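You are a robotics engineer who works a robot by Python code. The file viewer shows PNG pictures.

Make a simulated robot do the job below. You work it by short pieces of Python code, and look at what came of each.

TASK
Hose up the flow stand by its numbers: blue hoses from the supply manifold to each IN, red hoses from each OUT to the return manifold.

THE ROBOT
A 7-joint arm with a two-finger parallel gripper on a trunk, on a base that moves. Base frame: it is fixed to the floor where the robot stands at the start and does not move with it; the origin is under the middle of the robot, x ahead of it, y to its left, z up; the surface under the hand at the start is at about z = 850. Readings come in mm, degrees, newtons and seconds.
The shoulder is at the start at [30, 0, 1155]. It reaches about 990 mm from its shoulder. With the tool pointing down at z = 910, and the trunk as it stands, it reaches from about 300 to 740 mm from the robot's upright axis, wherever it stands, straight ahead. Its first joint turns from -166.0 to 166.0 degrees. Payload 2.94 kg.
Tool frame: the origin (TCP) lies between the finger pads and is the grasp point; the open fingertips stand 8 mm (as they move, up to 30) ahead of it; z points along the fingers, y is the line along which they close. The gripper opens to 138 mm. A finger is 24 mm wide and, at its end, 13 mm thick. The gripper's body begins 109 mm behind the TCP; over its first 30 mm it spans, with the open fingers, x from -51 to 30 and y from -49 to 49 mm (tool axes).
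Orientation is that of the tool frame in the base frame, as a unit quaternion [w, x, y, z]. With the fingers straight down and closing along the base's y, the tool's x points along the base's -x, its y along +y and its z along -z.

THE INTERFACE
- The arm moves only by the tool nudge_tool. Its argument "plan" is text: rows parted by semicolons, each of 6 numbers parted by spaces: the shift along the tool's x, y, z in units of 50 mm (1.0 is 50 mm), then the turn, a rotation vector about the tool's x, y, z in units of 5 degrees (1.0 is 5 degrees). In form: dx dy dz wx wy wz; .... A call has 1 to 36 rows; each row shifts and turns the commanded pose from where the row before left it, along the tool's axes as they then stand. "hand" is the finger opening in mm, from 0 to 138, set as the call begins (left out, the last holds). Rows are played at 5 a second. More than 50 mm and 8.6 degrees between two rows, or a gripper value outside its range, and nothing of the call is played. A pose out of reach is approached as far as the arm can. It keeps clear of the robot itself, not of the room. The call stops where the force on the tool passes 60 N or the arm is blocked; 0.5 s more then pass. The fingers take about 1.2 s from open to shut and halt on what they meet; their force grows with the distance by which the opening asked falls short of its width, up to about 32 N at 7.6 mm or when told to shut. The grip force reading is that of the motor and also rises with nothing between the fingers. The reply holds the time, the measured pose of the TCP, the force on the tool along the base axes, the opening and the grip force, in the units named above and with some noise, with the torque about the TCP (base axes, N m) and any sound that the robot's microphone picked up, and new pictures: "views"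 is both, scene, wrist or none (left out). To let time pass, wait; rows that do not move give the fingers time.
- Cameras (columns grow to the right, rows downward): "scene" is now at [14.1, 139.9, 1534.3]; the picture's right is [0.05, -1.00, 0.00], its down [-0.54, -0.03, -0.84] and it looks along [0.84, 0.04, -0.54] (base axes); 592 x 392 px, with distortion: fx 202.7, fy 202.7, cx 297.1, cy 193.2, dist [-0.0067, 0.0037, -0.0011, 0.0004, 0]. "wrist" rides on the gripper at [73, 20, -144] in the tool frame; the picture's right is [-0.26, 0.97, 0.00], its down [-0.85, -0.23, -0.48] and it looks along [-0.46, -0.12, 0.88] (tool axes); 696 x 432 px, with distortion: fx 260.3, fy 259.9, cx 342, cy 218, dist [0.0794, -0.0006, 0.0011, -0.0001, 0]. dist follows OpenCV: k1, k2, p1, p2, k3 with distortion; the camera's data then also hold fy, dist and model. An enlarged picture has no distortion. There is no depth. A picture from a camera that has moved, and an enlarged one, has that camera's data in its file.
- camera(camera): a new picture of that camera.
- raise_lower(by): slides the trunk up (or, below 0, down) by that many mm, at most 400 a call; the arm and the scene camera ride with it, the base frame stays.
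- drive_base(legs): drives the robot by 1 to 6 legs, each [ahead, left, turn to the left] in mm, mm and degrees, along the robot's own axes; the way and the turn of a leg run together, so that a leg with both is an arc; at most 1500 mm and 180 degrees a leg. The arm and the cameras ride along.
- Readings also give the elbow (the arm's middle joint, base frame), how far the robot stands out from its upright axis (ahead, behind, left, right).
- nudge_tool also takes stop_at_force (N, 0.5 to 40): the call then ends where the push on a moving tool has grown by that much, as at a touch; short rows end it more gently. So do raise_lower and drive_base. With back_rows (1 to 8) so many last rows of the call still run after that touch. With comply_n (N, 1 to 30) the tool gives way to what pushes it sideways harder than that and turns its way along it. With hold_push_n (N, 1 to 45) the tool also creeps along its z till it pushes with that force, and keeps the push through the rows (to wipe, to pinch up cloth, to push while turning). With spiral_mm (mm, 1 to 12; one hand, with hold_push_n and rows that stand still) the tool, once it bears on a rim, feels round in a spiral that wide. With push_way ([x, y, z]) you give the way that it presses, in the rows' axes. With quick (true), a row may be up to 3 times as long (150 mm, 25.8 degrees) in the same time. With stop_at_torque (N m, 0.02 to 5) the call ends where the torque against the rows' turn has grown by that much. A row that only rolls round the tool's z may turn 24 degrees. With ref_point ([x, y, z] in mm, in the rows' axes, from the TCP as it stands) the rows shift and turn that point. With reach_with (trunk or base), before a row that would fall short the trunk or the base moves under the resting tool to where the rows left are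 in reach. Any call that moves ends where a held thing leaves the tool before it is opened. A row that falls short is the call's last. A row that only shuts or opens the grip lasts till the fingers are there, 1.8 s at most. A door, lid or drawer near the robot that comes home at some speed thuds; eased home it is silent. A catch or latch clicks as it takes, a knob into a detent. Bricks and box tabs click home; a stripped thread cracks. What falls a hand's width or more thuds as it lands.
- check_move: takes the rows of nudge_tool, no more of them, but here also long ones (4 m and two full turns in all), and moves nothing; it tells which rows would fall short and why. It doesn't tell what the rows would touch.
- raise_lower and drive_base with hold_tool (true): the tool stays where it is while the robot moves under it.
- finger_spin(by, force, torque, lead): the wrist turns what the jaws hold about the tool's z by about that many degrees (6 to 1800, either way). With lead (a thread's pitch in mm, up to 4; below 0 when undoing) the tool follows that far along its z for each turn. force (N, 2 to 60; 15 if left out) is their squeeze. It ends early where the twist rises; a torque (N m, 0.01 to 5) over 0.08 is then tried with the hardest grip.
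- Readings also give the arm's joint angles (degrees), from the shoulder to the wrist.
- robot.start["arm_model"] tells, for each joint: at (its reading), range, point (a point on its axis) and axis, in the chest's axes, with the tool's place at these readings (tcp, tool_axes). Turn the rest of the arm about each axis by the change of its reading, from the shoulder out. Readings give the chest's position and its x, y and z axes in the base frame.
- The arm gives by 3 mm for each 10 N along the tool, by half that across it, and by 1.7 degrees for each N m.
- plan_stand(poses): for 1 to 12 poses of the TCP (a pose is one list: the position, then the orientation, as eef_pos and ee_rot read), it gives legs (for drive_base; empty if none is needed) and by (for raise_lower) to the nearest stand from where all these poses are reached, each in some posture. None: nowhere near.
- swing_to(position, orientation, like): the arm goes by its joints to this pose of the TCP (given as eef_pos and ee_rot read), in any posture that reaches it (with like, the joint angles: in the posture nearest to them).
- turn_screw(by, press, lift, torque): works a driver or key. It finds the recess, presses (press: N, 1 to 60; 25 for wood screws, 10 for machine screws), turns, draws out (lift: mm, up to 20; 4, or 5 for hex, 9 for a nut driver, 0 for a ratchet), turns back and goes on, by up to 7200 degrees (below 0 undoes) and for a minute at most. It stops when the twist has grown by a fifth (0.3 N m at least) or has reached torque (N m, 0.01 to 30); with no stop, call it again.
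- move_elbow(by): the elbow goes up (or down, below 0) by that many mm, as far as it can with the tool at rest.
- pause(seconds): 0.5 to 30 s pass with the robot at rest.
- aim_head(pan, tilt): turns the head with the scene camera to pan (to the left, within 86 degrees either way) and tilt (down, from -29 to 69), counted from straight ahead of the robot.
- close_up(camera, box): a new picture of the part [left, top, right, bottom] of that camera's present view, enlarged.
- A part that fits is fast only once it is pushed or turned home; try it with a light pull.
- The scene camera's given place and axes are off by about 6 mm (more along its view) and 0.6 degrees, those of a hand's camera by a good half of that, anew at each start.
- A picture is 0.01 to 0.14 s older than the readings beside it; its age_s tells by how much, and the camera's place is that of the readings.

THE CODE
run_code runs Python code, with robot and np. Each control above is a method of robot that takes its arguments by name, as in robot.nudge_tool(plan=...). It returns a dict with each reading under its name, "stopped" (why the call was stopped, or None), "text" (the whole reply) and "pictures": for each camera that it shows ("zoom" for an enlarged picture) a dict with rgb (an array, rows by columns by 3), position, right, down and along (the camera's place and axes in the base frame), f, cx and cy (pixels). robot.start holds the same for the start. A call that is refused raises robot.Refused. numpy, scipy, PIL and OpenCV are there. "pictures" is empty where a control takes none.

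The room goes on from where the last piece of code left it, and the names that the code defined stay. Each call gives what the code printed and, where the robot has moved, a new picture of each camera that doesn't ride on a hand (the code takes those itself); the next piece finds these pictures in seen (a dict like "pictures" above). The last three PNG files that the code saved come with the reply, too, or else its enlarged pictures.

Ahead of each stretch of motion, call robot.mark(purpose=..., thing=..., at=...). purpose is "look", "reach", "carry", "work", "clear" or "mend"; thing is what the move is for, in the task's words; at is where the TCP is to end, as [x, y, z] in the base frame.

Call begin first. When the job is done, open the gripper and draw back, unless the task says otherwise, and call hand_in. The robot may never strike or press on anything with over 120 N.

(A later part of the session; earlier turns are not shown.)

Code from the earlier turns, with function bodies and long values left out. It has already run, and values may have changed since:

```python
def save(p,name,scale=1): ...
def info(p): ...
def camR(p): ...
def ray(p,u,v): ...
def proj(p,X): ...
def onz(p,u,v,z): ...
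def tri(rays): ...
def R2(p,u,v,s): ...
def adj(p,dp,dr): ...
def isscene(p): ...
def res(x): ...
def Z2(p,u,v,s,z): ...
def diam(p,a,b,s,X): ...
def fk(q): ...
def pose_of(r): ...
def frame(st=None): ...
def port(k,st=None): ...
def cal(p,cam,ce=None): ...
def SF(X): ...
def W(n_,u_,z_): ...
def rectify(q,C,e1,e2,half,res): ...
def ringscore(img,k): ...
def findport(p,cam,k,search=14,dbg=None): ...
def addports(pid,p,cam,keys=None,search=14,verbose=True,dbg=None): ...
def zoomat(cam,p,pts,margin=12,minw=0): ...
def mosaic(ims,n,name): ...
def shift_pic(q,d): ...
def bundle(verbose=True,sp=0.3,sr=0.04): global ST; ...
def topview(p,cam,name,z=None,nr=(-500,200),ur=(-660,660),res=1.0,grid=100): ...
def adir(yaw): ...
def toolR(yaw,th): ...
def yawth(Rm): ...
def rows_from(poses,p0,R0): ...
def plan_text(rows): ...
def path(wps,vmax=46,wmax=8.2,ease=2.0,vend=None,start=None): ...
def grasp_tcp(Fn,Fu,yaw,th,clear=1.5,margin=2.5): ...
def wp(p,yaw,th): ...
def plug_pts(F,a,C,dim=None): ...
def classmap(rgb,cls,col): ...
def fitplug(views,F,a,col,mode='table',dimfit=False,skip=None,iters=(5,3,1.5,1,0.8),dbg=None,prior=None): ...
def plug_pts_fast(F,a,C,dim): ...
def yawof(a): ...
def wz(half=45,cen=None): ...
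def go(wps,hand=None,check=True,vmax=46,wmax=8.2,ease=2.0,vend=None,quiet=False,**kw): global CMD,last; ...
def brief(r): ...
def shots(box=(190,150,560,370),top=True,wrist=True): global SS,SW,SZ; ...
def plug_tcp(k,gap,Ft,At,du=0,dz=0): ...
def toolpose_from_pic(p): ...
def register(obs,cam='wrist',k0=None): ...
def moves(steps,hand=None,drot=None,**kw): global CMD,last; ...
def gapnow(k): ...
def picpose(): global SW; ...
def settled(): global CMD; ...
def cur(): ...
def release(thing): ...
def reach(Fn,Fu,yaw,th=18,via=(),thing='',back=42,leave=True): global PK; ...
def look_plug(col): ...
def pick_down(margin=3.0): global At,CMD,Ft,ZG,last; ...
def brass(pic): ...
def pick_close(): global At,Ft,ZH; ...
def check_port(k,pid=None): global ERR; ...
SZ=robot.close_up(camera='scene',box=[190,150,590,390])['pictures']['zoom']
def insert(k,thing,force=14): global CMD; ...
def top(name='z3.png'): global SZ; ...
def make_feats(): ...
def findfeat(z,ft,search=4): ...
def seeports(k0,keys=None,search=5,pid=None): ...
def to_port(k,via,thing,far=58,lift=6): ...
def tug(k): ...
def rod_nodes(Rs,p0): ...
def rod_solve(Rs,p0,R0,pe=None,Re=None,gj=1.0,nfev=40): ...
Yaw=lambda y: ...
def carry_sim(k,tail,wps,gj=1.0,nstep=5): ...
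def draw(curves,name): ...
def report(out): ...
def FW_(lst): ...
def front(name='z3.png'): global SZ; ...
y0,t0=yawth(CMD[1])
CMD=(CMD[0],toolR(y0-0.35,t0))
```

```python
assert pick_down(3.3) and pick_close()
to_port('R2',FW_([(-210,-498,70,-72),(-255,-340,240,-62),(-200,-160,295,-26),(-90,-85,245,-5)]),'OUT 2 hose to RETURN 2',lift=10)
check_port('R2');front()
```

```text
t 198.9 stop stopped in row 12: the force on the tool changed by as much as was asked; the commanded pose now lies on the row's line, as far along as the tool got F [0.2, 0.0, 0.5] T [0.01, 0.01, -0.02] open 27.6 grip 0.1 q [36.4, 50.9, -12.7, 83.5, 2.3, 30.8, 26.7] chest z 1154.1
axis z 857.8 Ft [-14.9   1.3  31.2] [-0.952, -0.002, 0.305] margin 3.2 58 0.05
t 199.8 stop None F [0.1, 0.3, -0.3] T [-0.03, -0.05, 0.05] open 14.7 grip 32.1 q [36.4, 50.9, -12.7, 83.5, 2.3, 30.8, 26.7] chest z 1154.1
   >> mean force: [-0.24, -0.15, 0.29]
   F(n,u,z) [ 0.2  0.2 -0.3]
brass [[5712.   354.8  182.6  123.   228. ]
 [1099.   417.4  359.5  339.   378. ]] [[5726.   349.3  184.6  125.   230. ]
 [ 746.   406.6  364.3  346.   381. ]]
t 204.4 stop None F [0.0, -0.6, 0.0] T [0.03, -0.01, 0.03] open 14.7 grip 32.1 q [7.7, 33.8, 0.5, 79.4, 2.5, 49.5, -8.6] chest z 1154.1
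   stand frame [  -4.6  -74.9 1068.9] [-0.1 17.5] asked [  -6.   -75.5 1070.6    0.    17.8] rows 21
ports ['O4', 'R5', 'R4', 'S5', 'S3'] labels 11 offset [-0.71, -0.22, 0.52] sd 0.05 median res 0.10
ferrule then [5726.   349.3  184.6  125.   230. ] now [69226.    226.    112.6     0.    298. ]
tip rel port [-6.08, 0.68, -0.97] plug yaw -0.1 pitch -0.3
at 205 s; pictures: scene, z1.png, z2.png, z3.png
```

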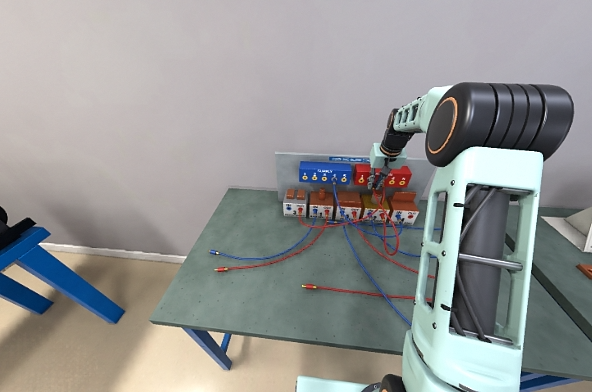

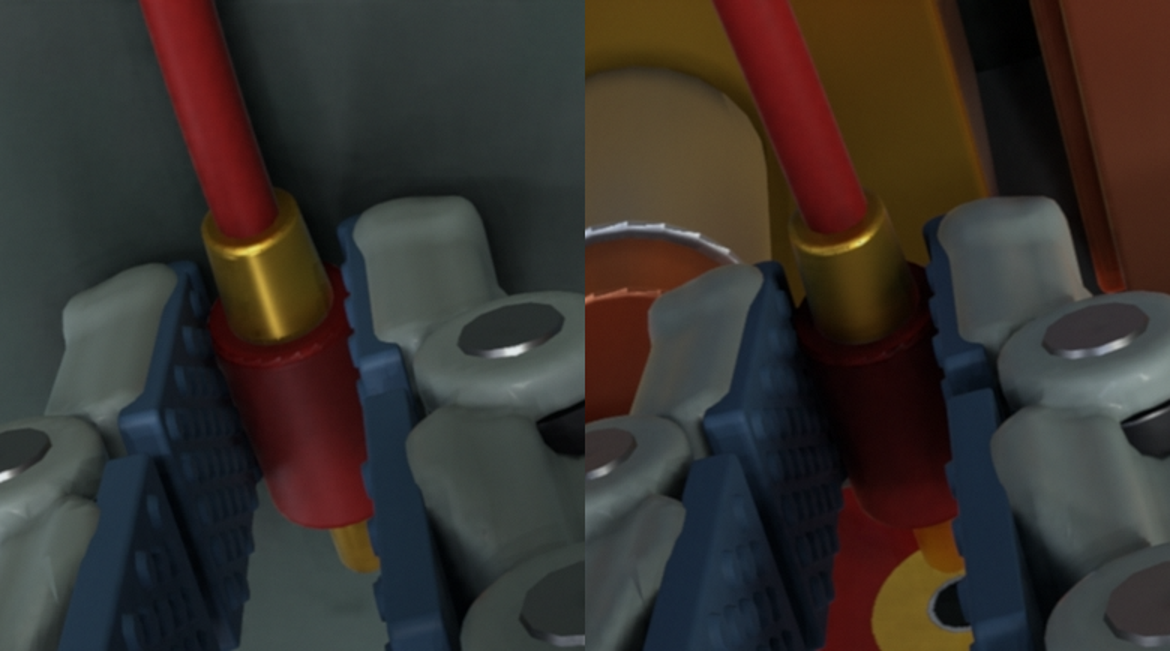

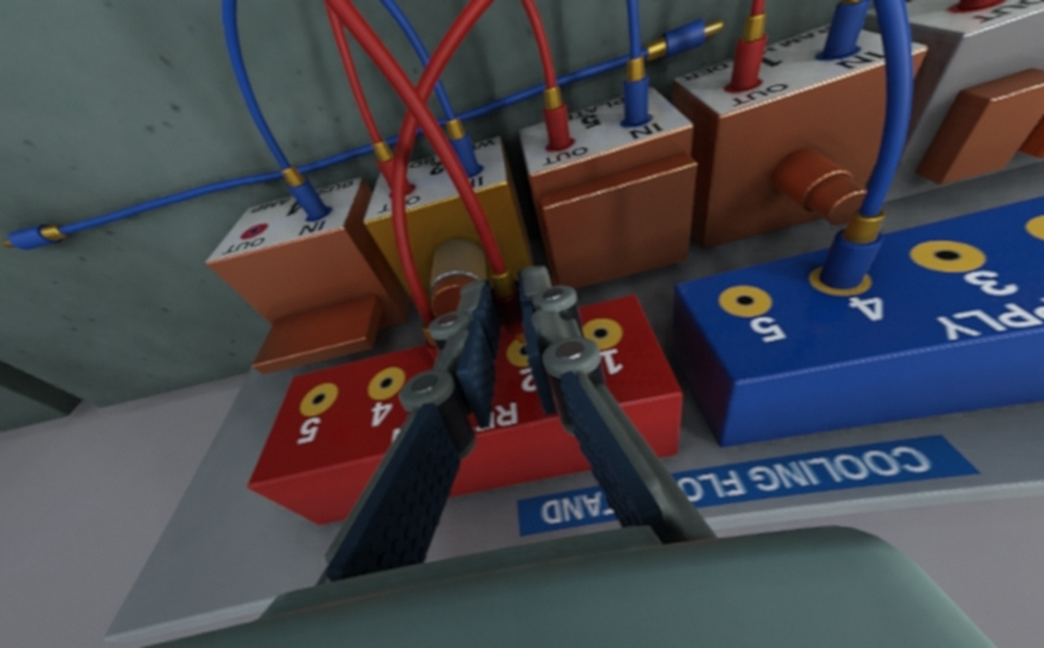

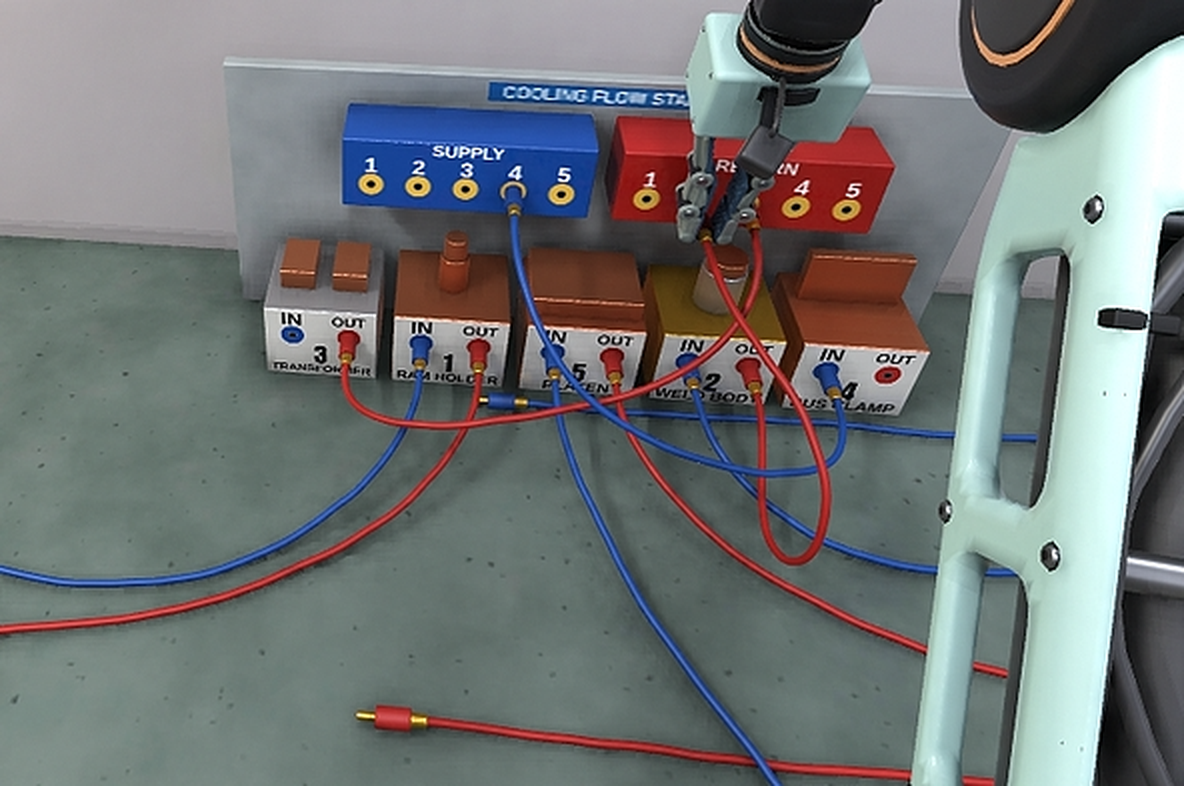

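```python
assert insert('R2','OUT 2 hose plug into RETURN 2') and tug('R2')
release('red hose plug in RETURN 2')
reach(-97,-514,-66,via=[(-60,-200,1135,-18,18),(-110,-400,1060,-55,18)],thing='free plug of the IN 2 hose')
nm,er=look_plug('b');top()
```

```text
t 207.5 stop stopped in row 12: the force on the tool changed by as much as was asked; the commanded pose now lies on the row's line, as far along as the tool got F [-3.5, -0.7, 0.9] T [-0.04, 0.08, 0.02] open 14.7 grip 32.2 q [7.5, 37.8, 0.5, 72.3, 2.3, 53.4, -8.3] chest z 1154.1
   >> heard: snap
   F(n,u,z) [-3.5  0.5  0.9]
ports ['O4', 'R5', 'R4', 'S5', 'S3'] labels 5 offset [-1.5, 0.25, -1.04] sd 0.06 median res 0.12
sleeve front rel port [-0.32, 0.08, -0.23]
ports ['O4', 'R5', 'R4', 'S5', 'S3'] labels 5 offset [-1.5, 0.25, -1.04] sd 0.06 median res 0.11
t 208.5 stop None F [3.2, 0.8, -1.6] T [-0.01, -0.05, 0.04] open 14.7 grip 31.2 q [7.6, 36.9, 0.6, 74.1, 2.4, 51.7, -8.5] chest z 1154.1
   >> mean force: [3.0, 1.01, -1.08]
   F(n,u,z) [ 3.3 -0.3 -1.6]
ports ['O4', 'R5', 'R4', 'S5', 'S3'] labels 12 offset [-0.19, 0.49, 0.43] sd 0.05 median res 0.12
pull 3.2 N, plug moved -0.03 mm
t 209.3 stop None F [-0.4, 0.1, 0.1] T [-0.02, -0.01, -0.01] open 27.5 grip 0.1 q [7.6, 36.8, 0.5, 74.2, 2.4, 51.9, -8.5] chest z 1154.1
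   >> mean force: [1.06, 0.53, -0.35]
   F(n,u,z) [-0.3  0.2  0.1]
t 212.7 stop None F [0.6, 0.2, 0.0] T [0.02, 0.01, 0.01] open 27.5 grip 0.1 q [29.4, 58.3, -18.4, 61.9, 9.2, 45.8, 23.2] chest z 1154.1
   stand frame [-109.7 -479.9  922.2] [-66.   17.8] asked [-111.7 -481.   921.9  -66.    18. ] rows 15
plug [-100.9 -508.2  857.4] -66.9 57 0.1
at 213 s; pictures: scene, z1.png, z2.png, z3.png
```

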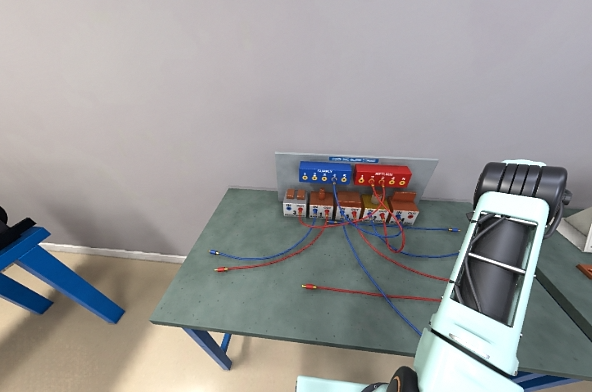

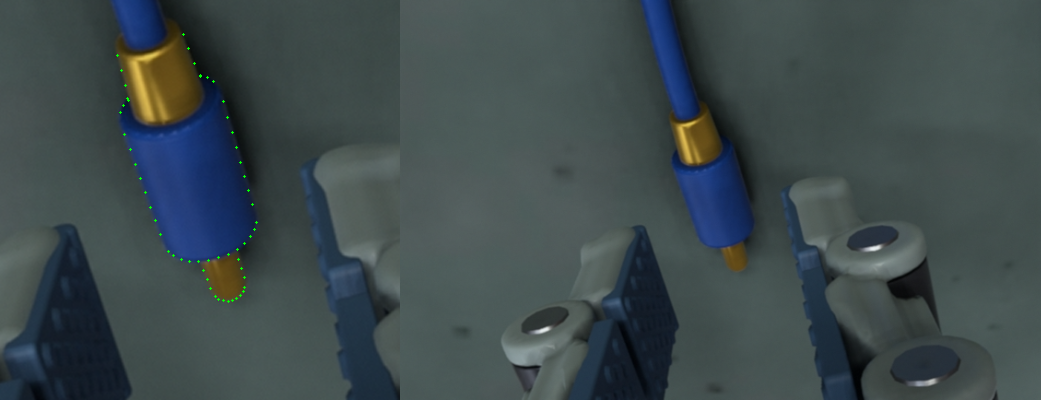

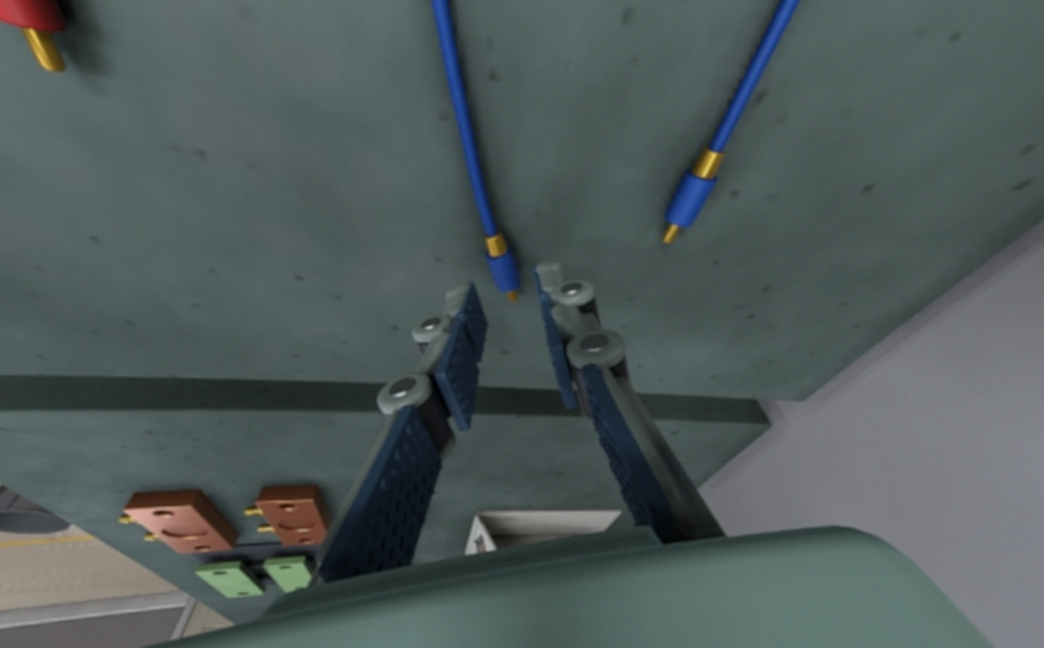

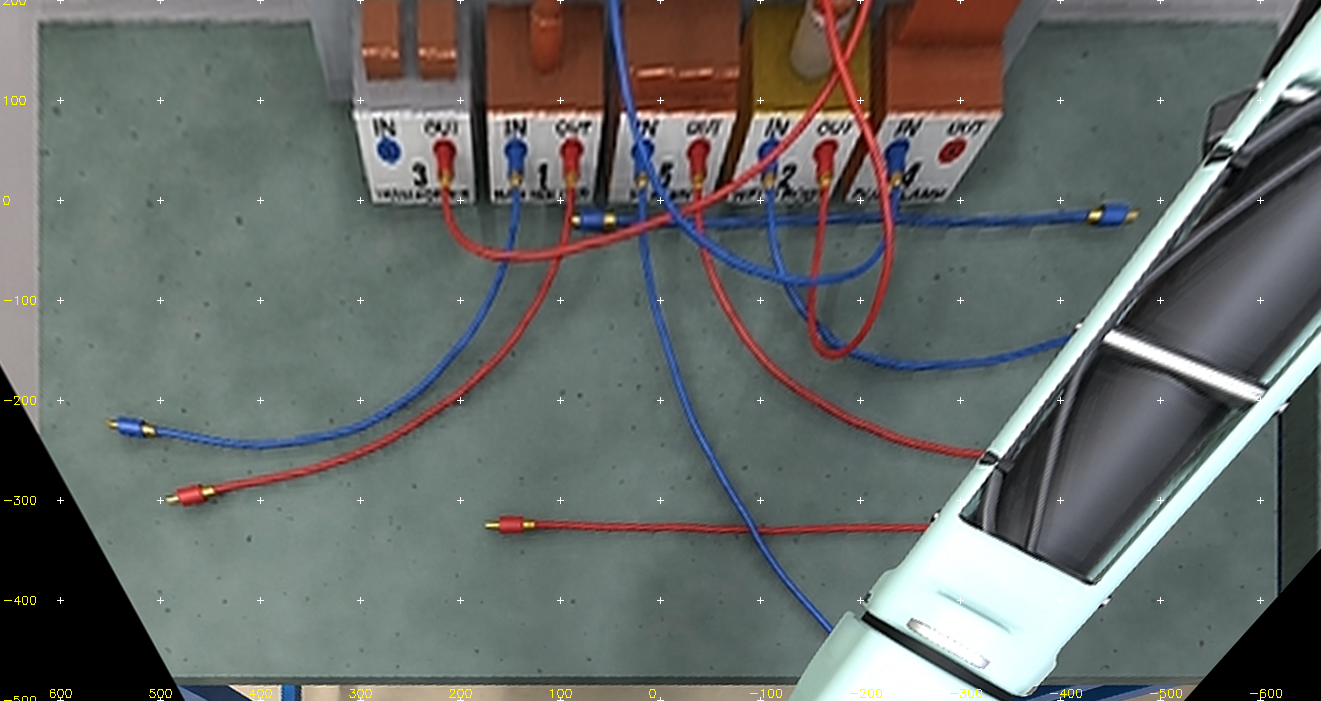

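```python
assert pick_down(3.3) and pick_close()
to_port('S2',FW_([(-115,-503,65,-68),(-290,-385,200,-80),(-335,-200,265,-68),(-260,-45,310,-36),(-130,90,300,-10)]),'IN 2 hose to SUPPLY 2',lift=10)
check_port('S2');front()
```

```text
t 216.1 stop stopped in row 15: the force on the tool changed by as much as was asked; the commanded pose now lies on the row's line, as far along as the tool got F [-0.4, 0.2, 0.1] T [-0.01, 0.0, -0.03] open 27.5 grip 0.1 q [30.1, 62.5, -18.1, 60.7, 9.8, 42.9, 24.1] chest z 1154.1
axis z 857.5 Ft [-15.5   0.9  31.4] [-0.952, 0.003, 0.307] margin 3.8 58 0.06
t 216.8 stop None F [-0.3, -0.2, 0.8] T [0.0, -0.01, 0.04] open 14.9 grip 32.4 q [30.1, 62.5, -18.1, 60.7, 9.8, 42.9, 24.1] chest z 1154.1
   >> mean force: [0.14, 0.35, 0.08]
   F(n,u,z) [-0.3 -0.1  0.8]
brass [[4779.   349.7  187.1  129.   230. ]
 [ 974.   415.8  364.   345.   381. ]] [[5121.   350.8  188.   130.   231. ]
 [ 611.   408.4  367.2  351.   382. ]]
t 222.6 stop None F [0.1, -0.5, 0.0] T [-0.06, -0.02, -0.02] open 14.9 grip 31.9 q [-18.2, 36.7, -4.2, 74.2, -2.7, 52.5, 16.6] chest z 1154.1
   stand frame [  -3.3  153.4 1069.4] [-0.1 17.4] asked [  -6.6  154.5 1070.6    0.    17.9] rows 27
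ports ['S5', 'R1', 'R4', 'I3'] labels 15 offset [0.71, 0.11, -0.95] sd 0.07 median res 0.11
ferrule then [5121.   350.8  188.   130.   231. ] now [83041.    213.1   110.5     0.    288. ]
tip rel port [-5.55, -1.34, 0.9] plug yaw -0.1 pitch -0.5
at 223 s; pictures: scene, z1.png, z2.png, z3.png
```

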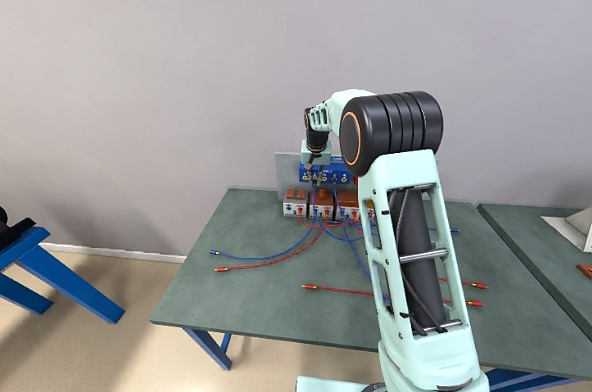

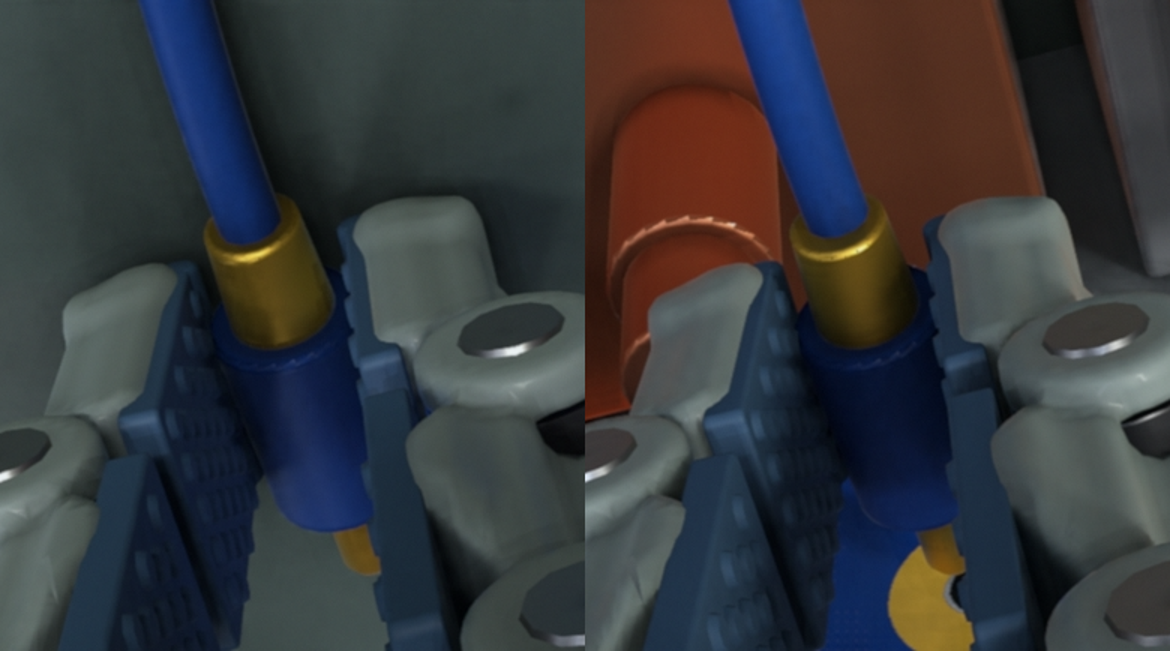

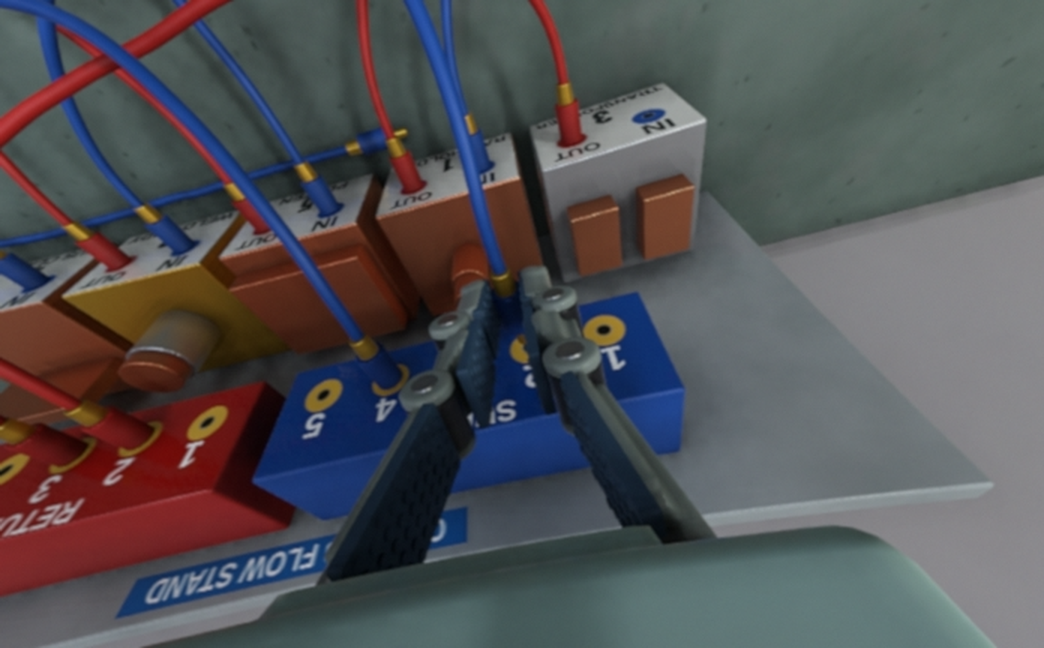

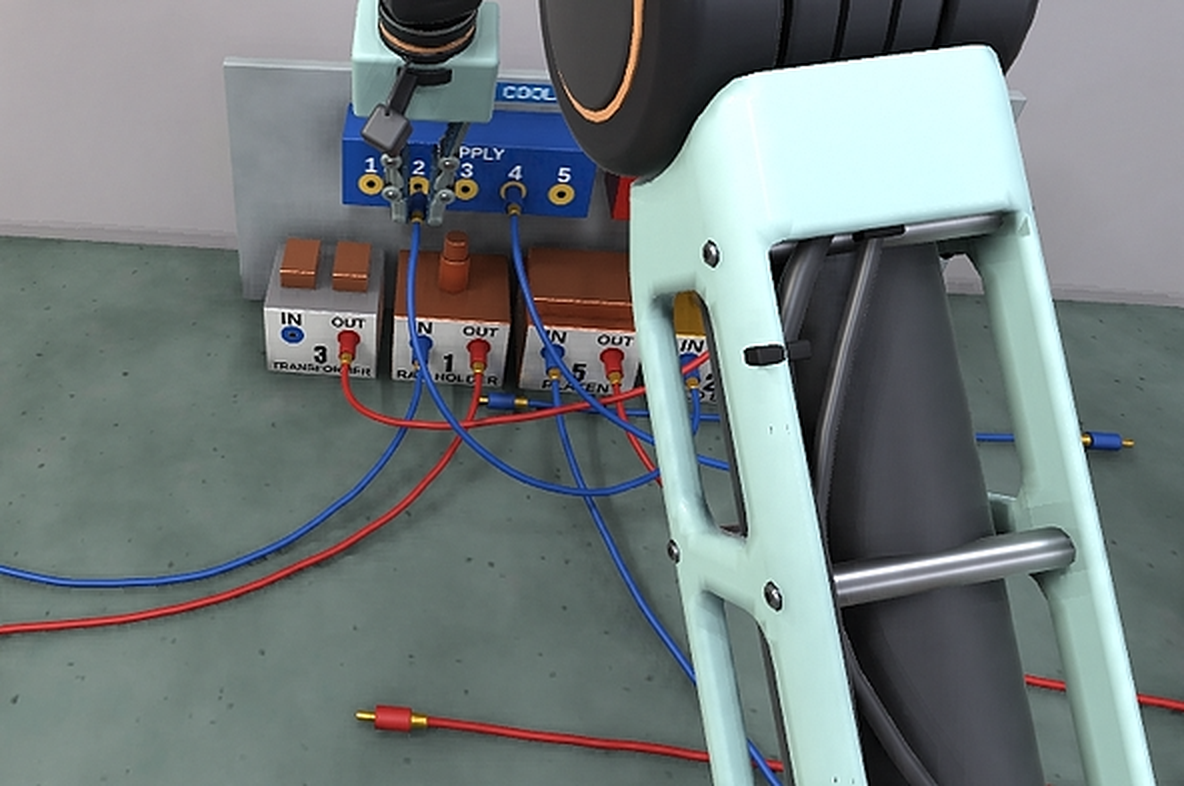

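```python
assert insert('S2','IN 2 hose plug into SUPPLY 2') and tug('S2')
release('blue hose plug in SUPPLY 2')
reach(-298,478,100,via=[(-100,250,1110,30,18),(-240,385,1025,80,18)],thing='free plug of the OUT 1 hose')
nm,er=look_plug('r');top()
```

```text
t 225.6 stop stopped in row 12: the force on the tool changed by as much as was asked; the commanded pose now lies on the row's line, as far along as the tool got F [-3.9, -2.9, 1.7] T [-0.05, 0.01, 0.0] open 14.9 grip 32.5 q [-17.5, 40.8, -4.0, 67.3, -2.4, 56.0, 16.0] chest z 1154.1
   >> heard: snap
   F(n,u,z) [-4.6 -1.4  1.7]
ports ['S5', 'R1', 'I3'] labels 7 offset [-1.16, -0.94, -0.18] sd 0.09 median res 0.19
sleeve front rel port [-0.46, 0.09, -0.22]
ports ['S5', 'R1', 'I3'] labels 7 offset [-1.16, -0.93, -0.18] sd 0.09 median res 0.19
t 226.7 stop None F [3.4, 1.2, 0.0] T [-0.03, -0.07, -0.01] open 14.9 grip 31.7 q [-17.6, 39.7, -4.0, 69.3, -2.5, 54.0, 16.2] chest z 1154.1
   >> mean force: [3.84, 1.18, 0.31]
   F(n,u,z) [3.6 0.  0. ]
ports ['S5', 'R1', 'I3', 'S1'] labels 6 offset [-1.24, -0.5, -0.4] sd 0.09 median res 0.21
pull 4.0 N, plug moved -0.18 mm
t 227.4 stop None F [0.1, -0.3, 0.3] T [-0.01, 0.03, 0.02] open 27.7 grip 0.1 q [-17.7, 39.7, -4.0, 69.3, -2.5, 54.6, 16.2] chest z 1154.1
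   >> mean force: [1.37, -0.01, -0.16]
   F(n,u,z) [-0.  -0.3  0.3]
t 231.2 stop None F [-0.6, -0.8, -0.5] T [0.0, 0.0, 0.01] open 27.7 grip 0.2 q [-24.4, 42.4, 27.5, 97.2, -5.1, 33.8, -52.0] chest z 1154.1
   stand frame [-292.6  445.8  924.4] [100.2  18.3] asked [-291.7  442.5  921.9  100.    18. ] rows 17
plug [-300.1  479.1  857.4] 103.0 56 0.09
at 231 s; pictures: scene, z1.png, z2.png, z3.png
```

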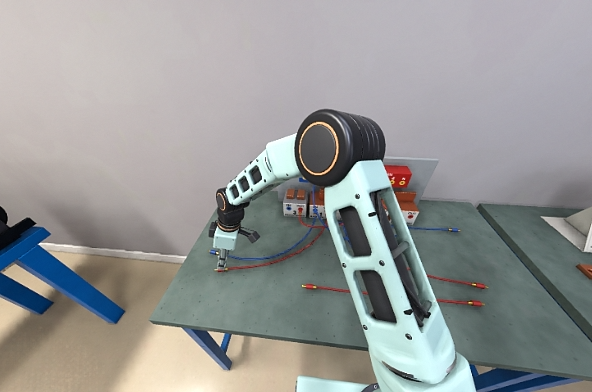

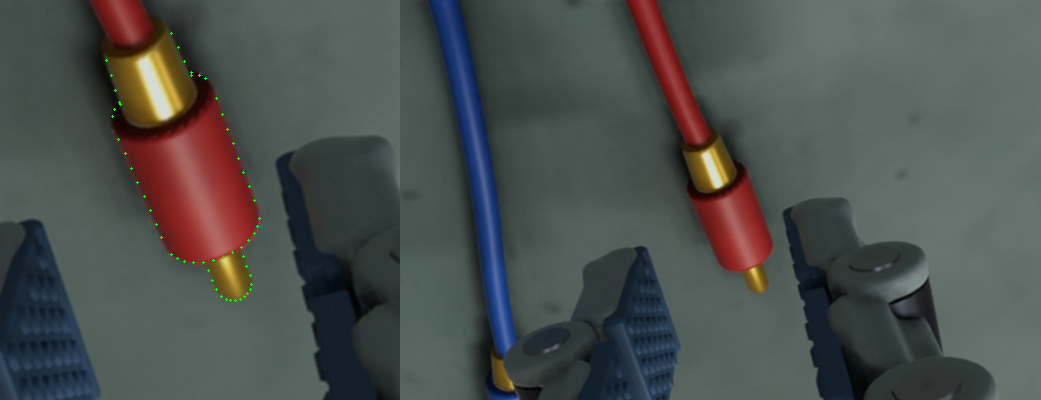

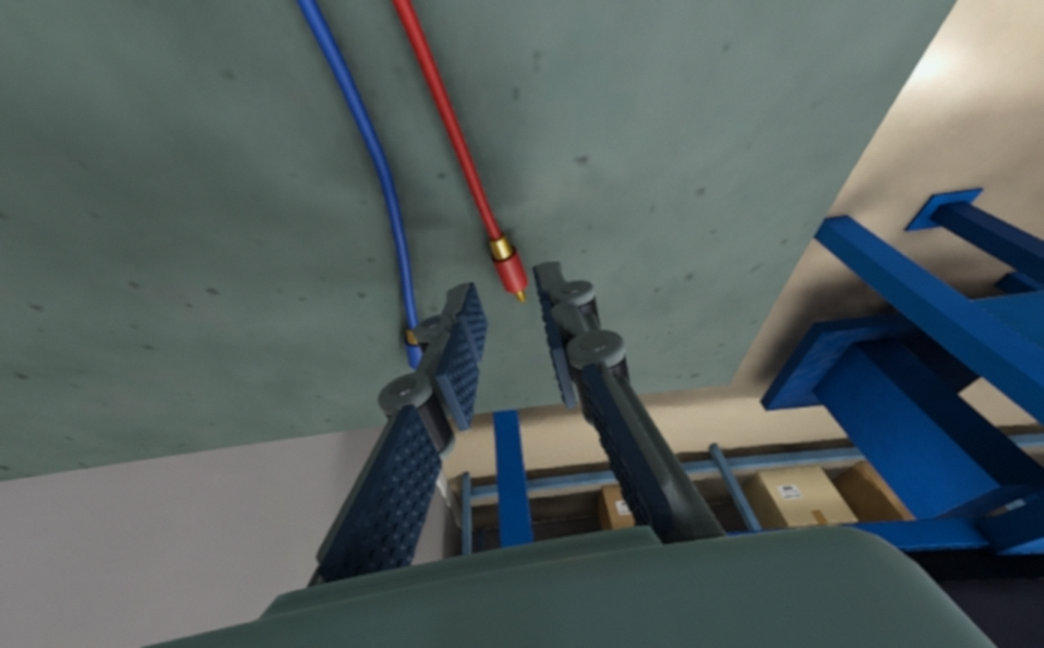

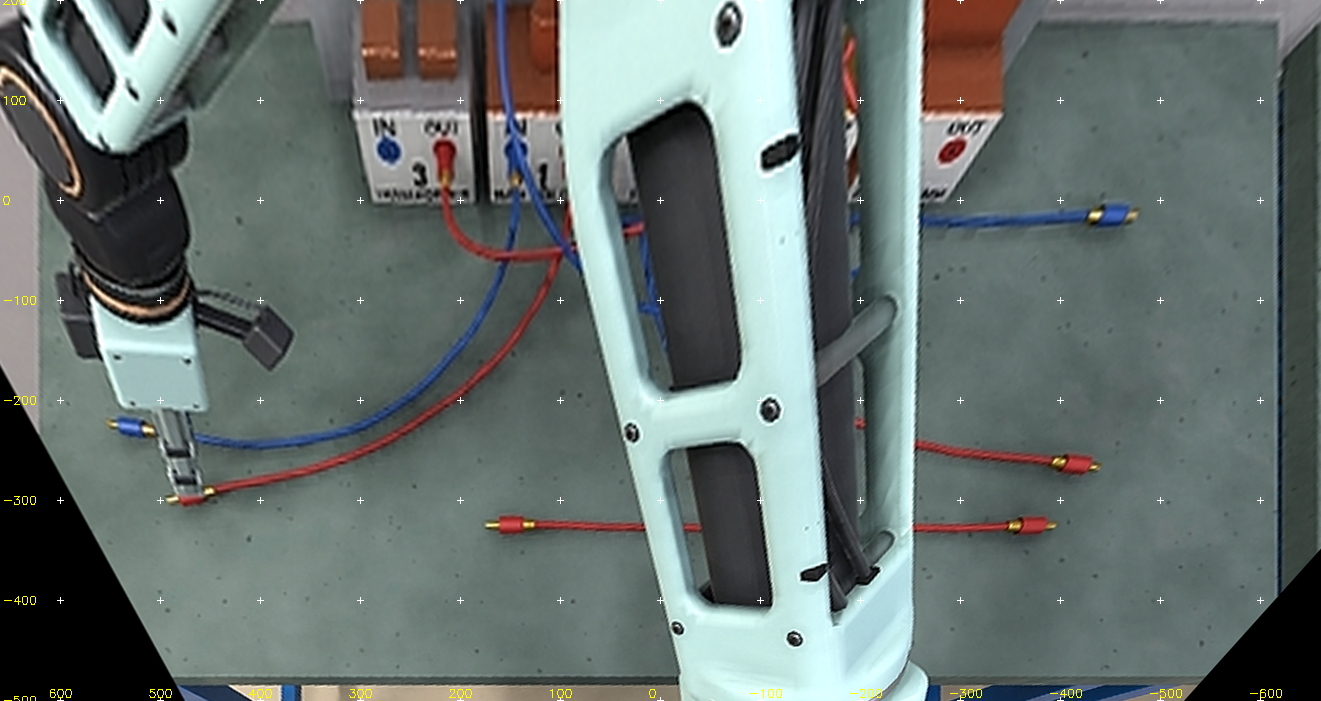

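```python
assert pick_down(3.2) and pick_close()
to_port('R1',FW_([(-296,465,70,101),(-275,270,260,66),(-190,65,295,23),(-90,-25,245,4)]),'OUT 1 hose to RETURN 1',lift=10)
check_port('R1');front()
```

```text
t 233.9 stop stopped in row 11: the force on the tool changed by as much as was asked; the commanded pose now lies on the row's line, as far along as the tool got F [0.4, 0.4, 0.5] T [0.0, -0.01, -0.02] open 27.7 grip 0.2 q [-25.8, 48.0, 26.8, 95.1, -7.1, 31.5, -53.9] chest z 1154.1
axis z 858.5 Ft [-14.4   0.6  31.2] [-0.95, 0.013, 0.312] margin 2.8 56 0.05
t 234.7 stop None F [0.0, -0.6, -0.3] T [-0.01, 0.02, 0.01] open 15.4 grip 31.5 q [-25.8, 48.0, 26.8, 95.1, -7.1, 31.5, -53.9] chest z 1154.1
   >> mean force: [-0.16, -0.41, 0.0]
   F(n,u,z) [-0.2 -0.6 -0.3]
brass [[6126.   347.5  184.2  122.   235. ]
 [1117.   413.   357.7  337.   377. ]] [[6654.   345.8  187.4  122.   255. ]
 [ 771.   408.6  360.2  341.   378. ]]
t 240.0 stop None F [-0.4, 0.6, -1.2] T [-0.02, 0.01, -0.03] open 15.4 grip 31.5 q [-3.2, 33.8, -10.3, 80.3, 9.7, 49.2, -10.0] chest z 1154.4
   stand frame [  -2.9  -36.8 1066.9] [ 0.3 17.6] asked [  -5.7  -35.5 1070.7    0.    18.2] rows 22
ports ['O4', 'R4', 'R5', 'S5', 'S3'] labels 19 offset [-0.36, 0.04, 0.02] sd 0.04 median res 0.15
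ferrule then [6654.   345.8  187.4  122.   255. ] now [125371.     340.8    102.3      0.     295. ]
tip rel port [-5.07, -1.16, -2.62] plug yaw 0.3 pitch -0.6
at 240 s; pictures: scene, z1.png, z2.png, z3.png
```

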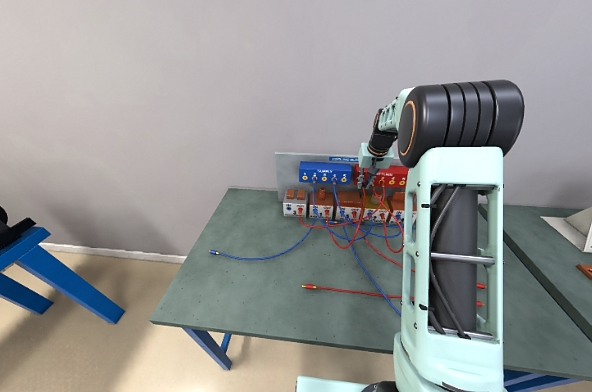

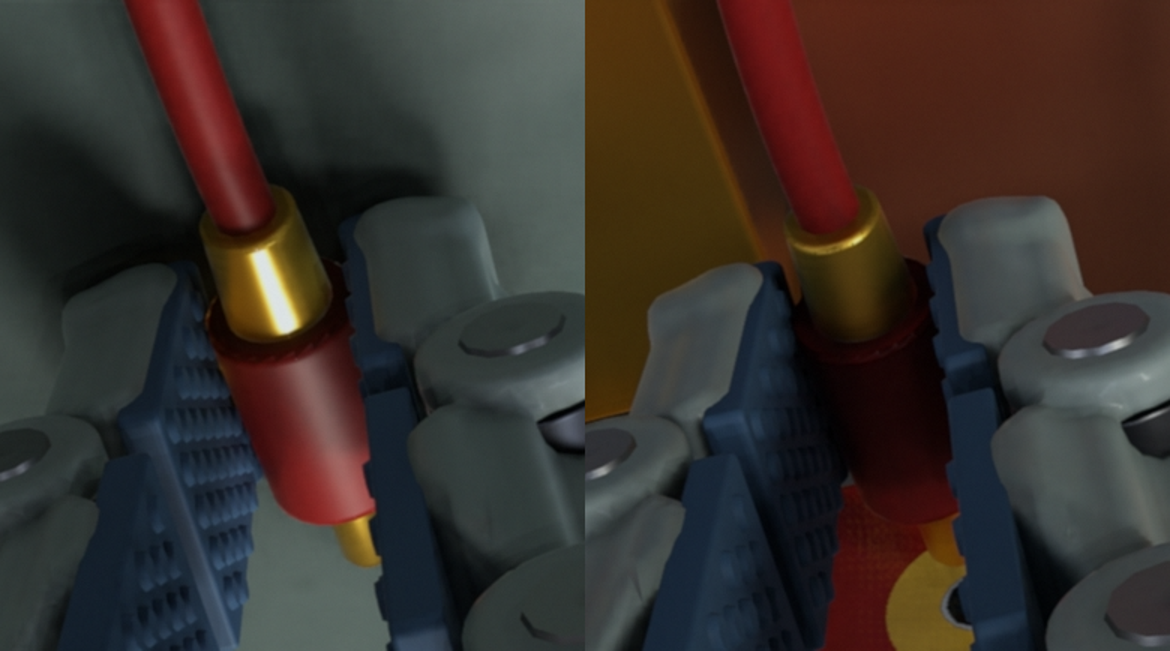

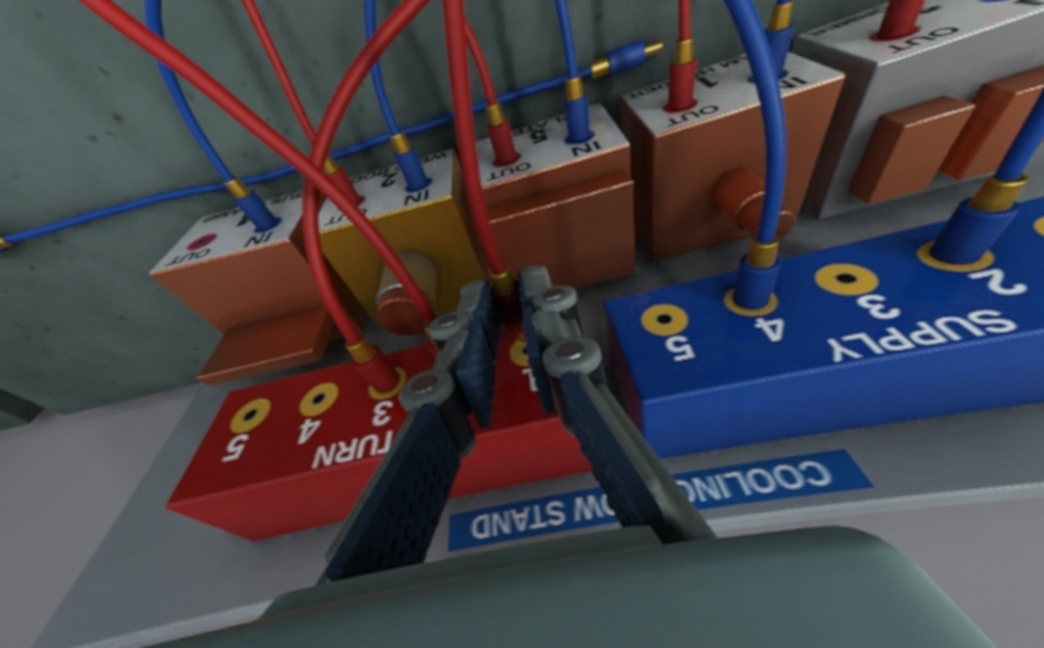

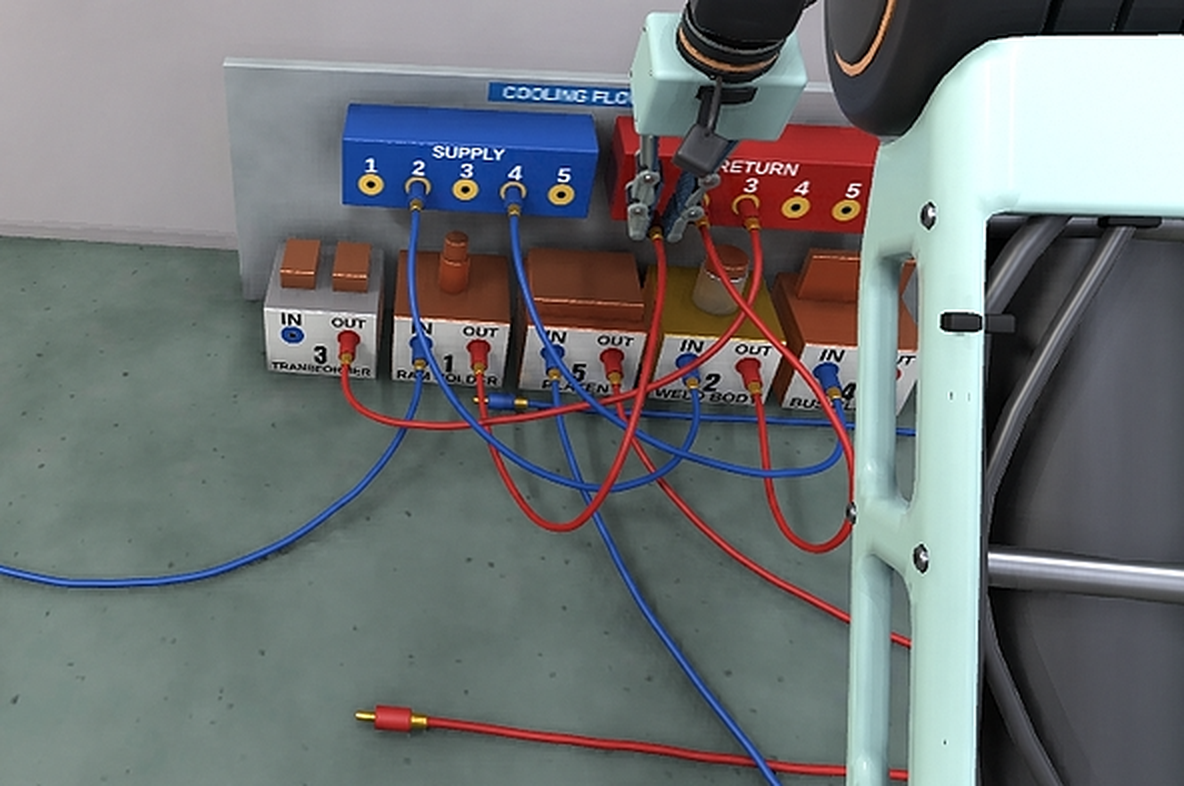

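```python
assert insert('R1','OUT 1 hose plug into RETURN 1') and tug('R1')
release('red hose plug in RETURN 1')
reach(-469,-202,-143,via=[(-150,-75,1135,-45,18),(-330,-135,1060,-110,18)],thing='free plug of the IN 5 hose')
nm,er=look_plug('b');top()
```

```text
t 242.9 stop stopped in row 12: the force on the tool changed by as much as was asked; the commanded pose now lies on the row's line, as far along as the tool got F [-2.4, -1.4, -0.7] T [0.0, 0.1, 0.0] open 15.4 grip 31.7 q [-2.9, 37.3, -10.2, 73.9, 9.7, 52.7, -9.0] chest z 1154.4
   >> heard: snap
   F(n,u,z) [-2.7 -0.5 -0.7]
ports ['O4', 'R4', 'R5', 'S5', 'S3'] labels 16 offset [0.31, 0.05, -0.54] sd 0.05 median res 0.10
sleeve front rel port [-0.4, 0.03, -0.02]
ports ['O4', 'R4', 'R5', 'S5', 'S3'] labels 16 offset [0.31, 0.05, -0.54] sd 0.05 median res 0.11
t 244.0 stop None F [4.3, 1.8, -2.4] T [0.01, -0.02, -0.02] open 15.4 grip 31.7 q [-3.2, 36.3, -10.3, 75.8, 9.5, 50.7, -9.0] chest z 1153.2
   >> mean force: [2.96, 1.8, -2.15]
   F(n,u,z) [ 4.7  0.3 -2.4]
ports ['O4', 'R4', 'R5', 'S5', 'S3'] labels 16 offset [-0.34, -0.21, -0.33] sd 0.05 median res 0.14
pull 3.4 N, plug moved -0.01 mm
t 245.4 stop None F [-0.1, -0.5, -0.5] T [0.01, 0.0, 0.0] open 28.7 grip 0.1 q [-3.2, 36.4, -10.3, 75.5, 9.5, 50.8, -9.0] chest z 1153.3
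   >> mean force: [-0.35, 0.07, -0.22]
   F(n,u,z) [-0.3 -0.4 -0.5]
t 250.4 stop None F [0.0, 0.6, 0.3] T [0.0, 0.01, 0.03] open 28.7 grip 0.0 q [-10.0, 19.5, -38.1, 140.7, -8.5, 32.7, 123.1] chest z 1153.4
   stand frame [-443.  -182.2  928.3] [-142.9   18.6] asked [-440.2 -180.3  921.9 -143.    18. ] rows 23
plug [-472.3 -203.4  857.4] -140.2 56 0.11
at 250 s; pictures: scene, z1.png, z2.png, z3.png
```

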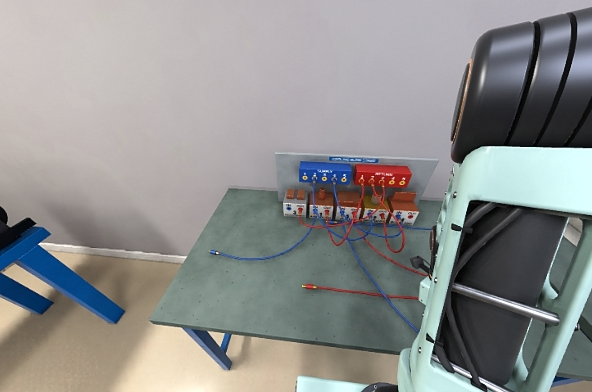

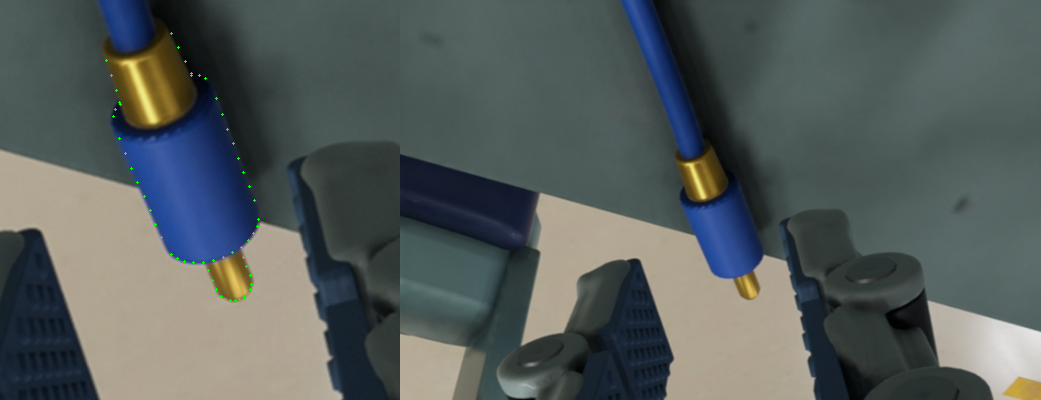

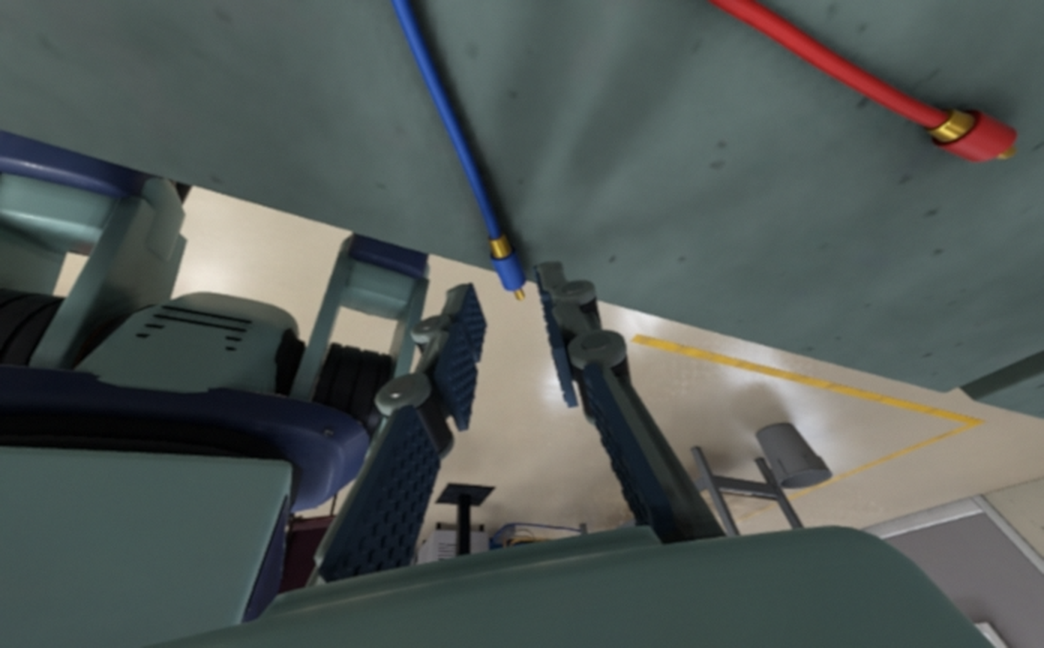

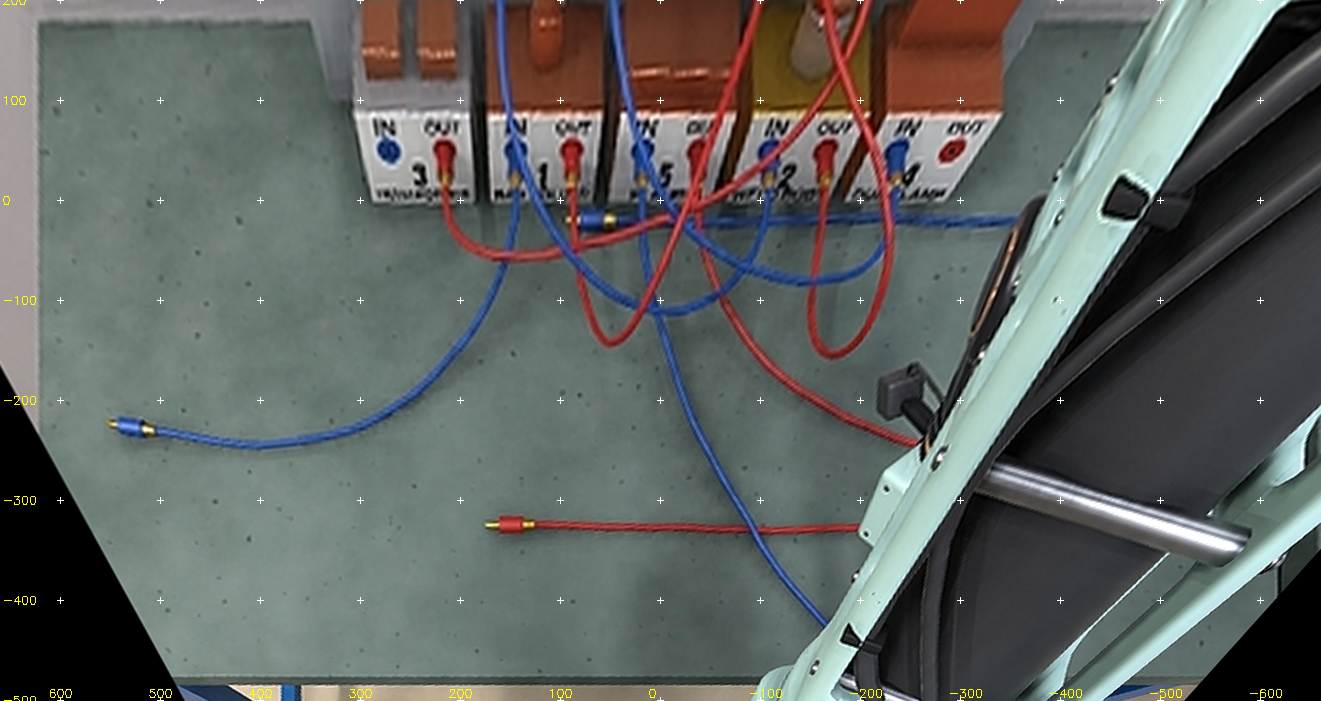

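```python
assert pick_down(3.3) and pick_close()
to_port('S5',FW_([(-450,-195,65,-135),(-335,-160,225,-88),(-195,-40,290,-30),(-90,26,245,-5)]),'IN 5 hose to SUPPLY 5',lift=10)
check_port('S5');front()
```

```text
t 253.3 stop stopped in row 12: the force on the tool changed by as much as was asked; the commanded pose now lies on the row's line, as far along as the tool got F [0.9, -0.1, -0.3] T [-0.03, 0.03, -0.01] open 28.7 grip 0.3 q [-4.9, 27.1, -33.7, 143.1, -5.4, 21.7, 118.5] chest z 1153.3
axis z 857.6 Ft [-15.2   1.6  31.6] [-0.949, 0.0, 0.316] margin 3.6 54 0.11
t 254.1 stop None F [0.5, -0.3, -0.1] T [0.03, 0.02, 0.02] open 15.0 grip 32.0 q [-4.8, 27.1, -33.7, 143.1, -5.4, 21.7, 118.5] chest z 1153.3
   >> mean force: [0.15, 0.28, 0.01]
   F(n,u,z) [ 0.4 -0.4 -0.1]
brass [[5329.   357.4  185.9  127.   230. ]
 [1012.   420.3  360.7  342.   378. ]] [[5261.   350.5  185.7  128.   229. ]
 [ 647.   408.   363.8  347.   379. ]]
t 259.2 stop None F [0.1, -0.2, 0.3] T [0.02, -0.01, -0.01] open 15.0 grip 32.2 q [-19.9, 35.3, -24.8, 80.7, 17.7, 49.5, -7.9] chest z 1153.7
   stand frame [  -2.4   32.  1067.6] [-0.1 18.1] asked [  -6.7   34.5 1070.7    0.    18.4] rows 24
ports ['O4', 'R4', 'R5', 'S3', 'I3', 'S1'] labels 18 offset [0.3, -1.14, 0.53] sd 0.04 median res 0.08
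ferrule then [5261.   350.5  185.7  128.   229. ] now [87851.    201.6   138.8     0.    318. ]
tip rel port [-4.31, -1.48, -2.39] plug yaw -0.1 pitch -0.4
at 267 s; pictures: scene, z1.png, z2.png, z3.png
```

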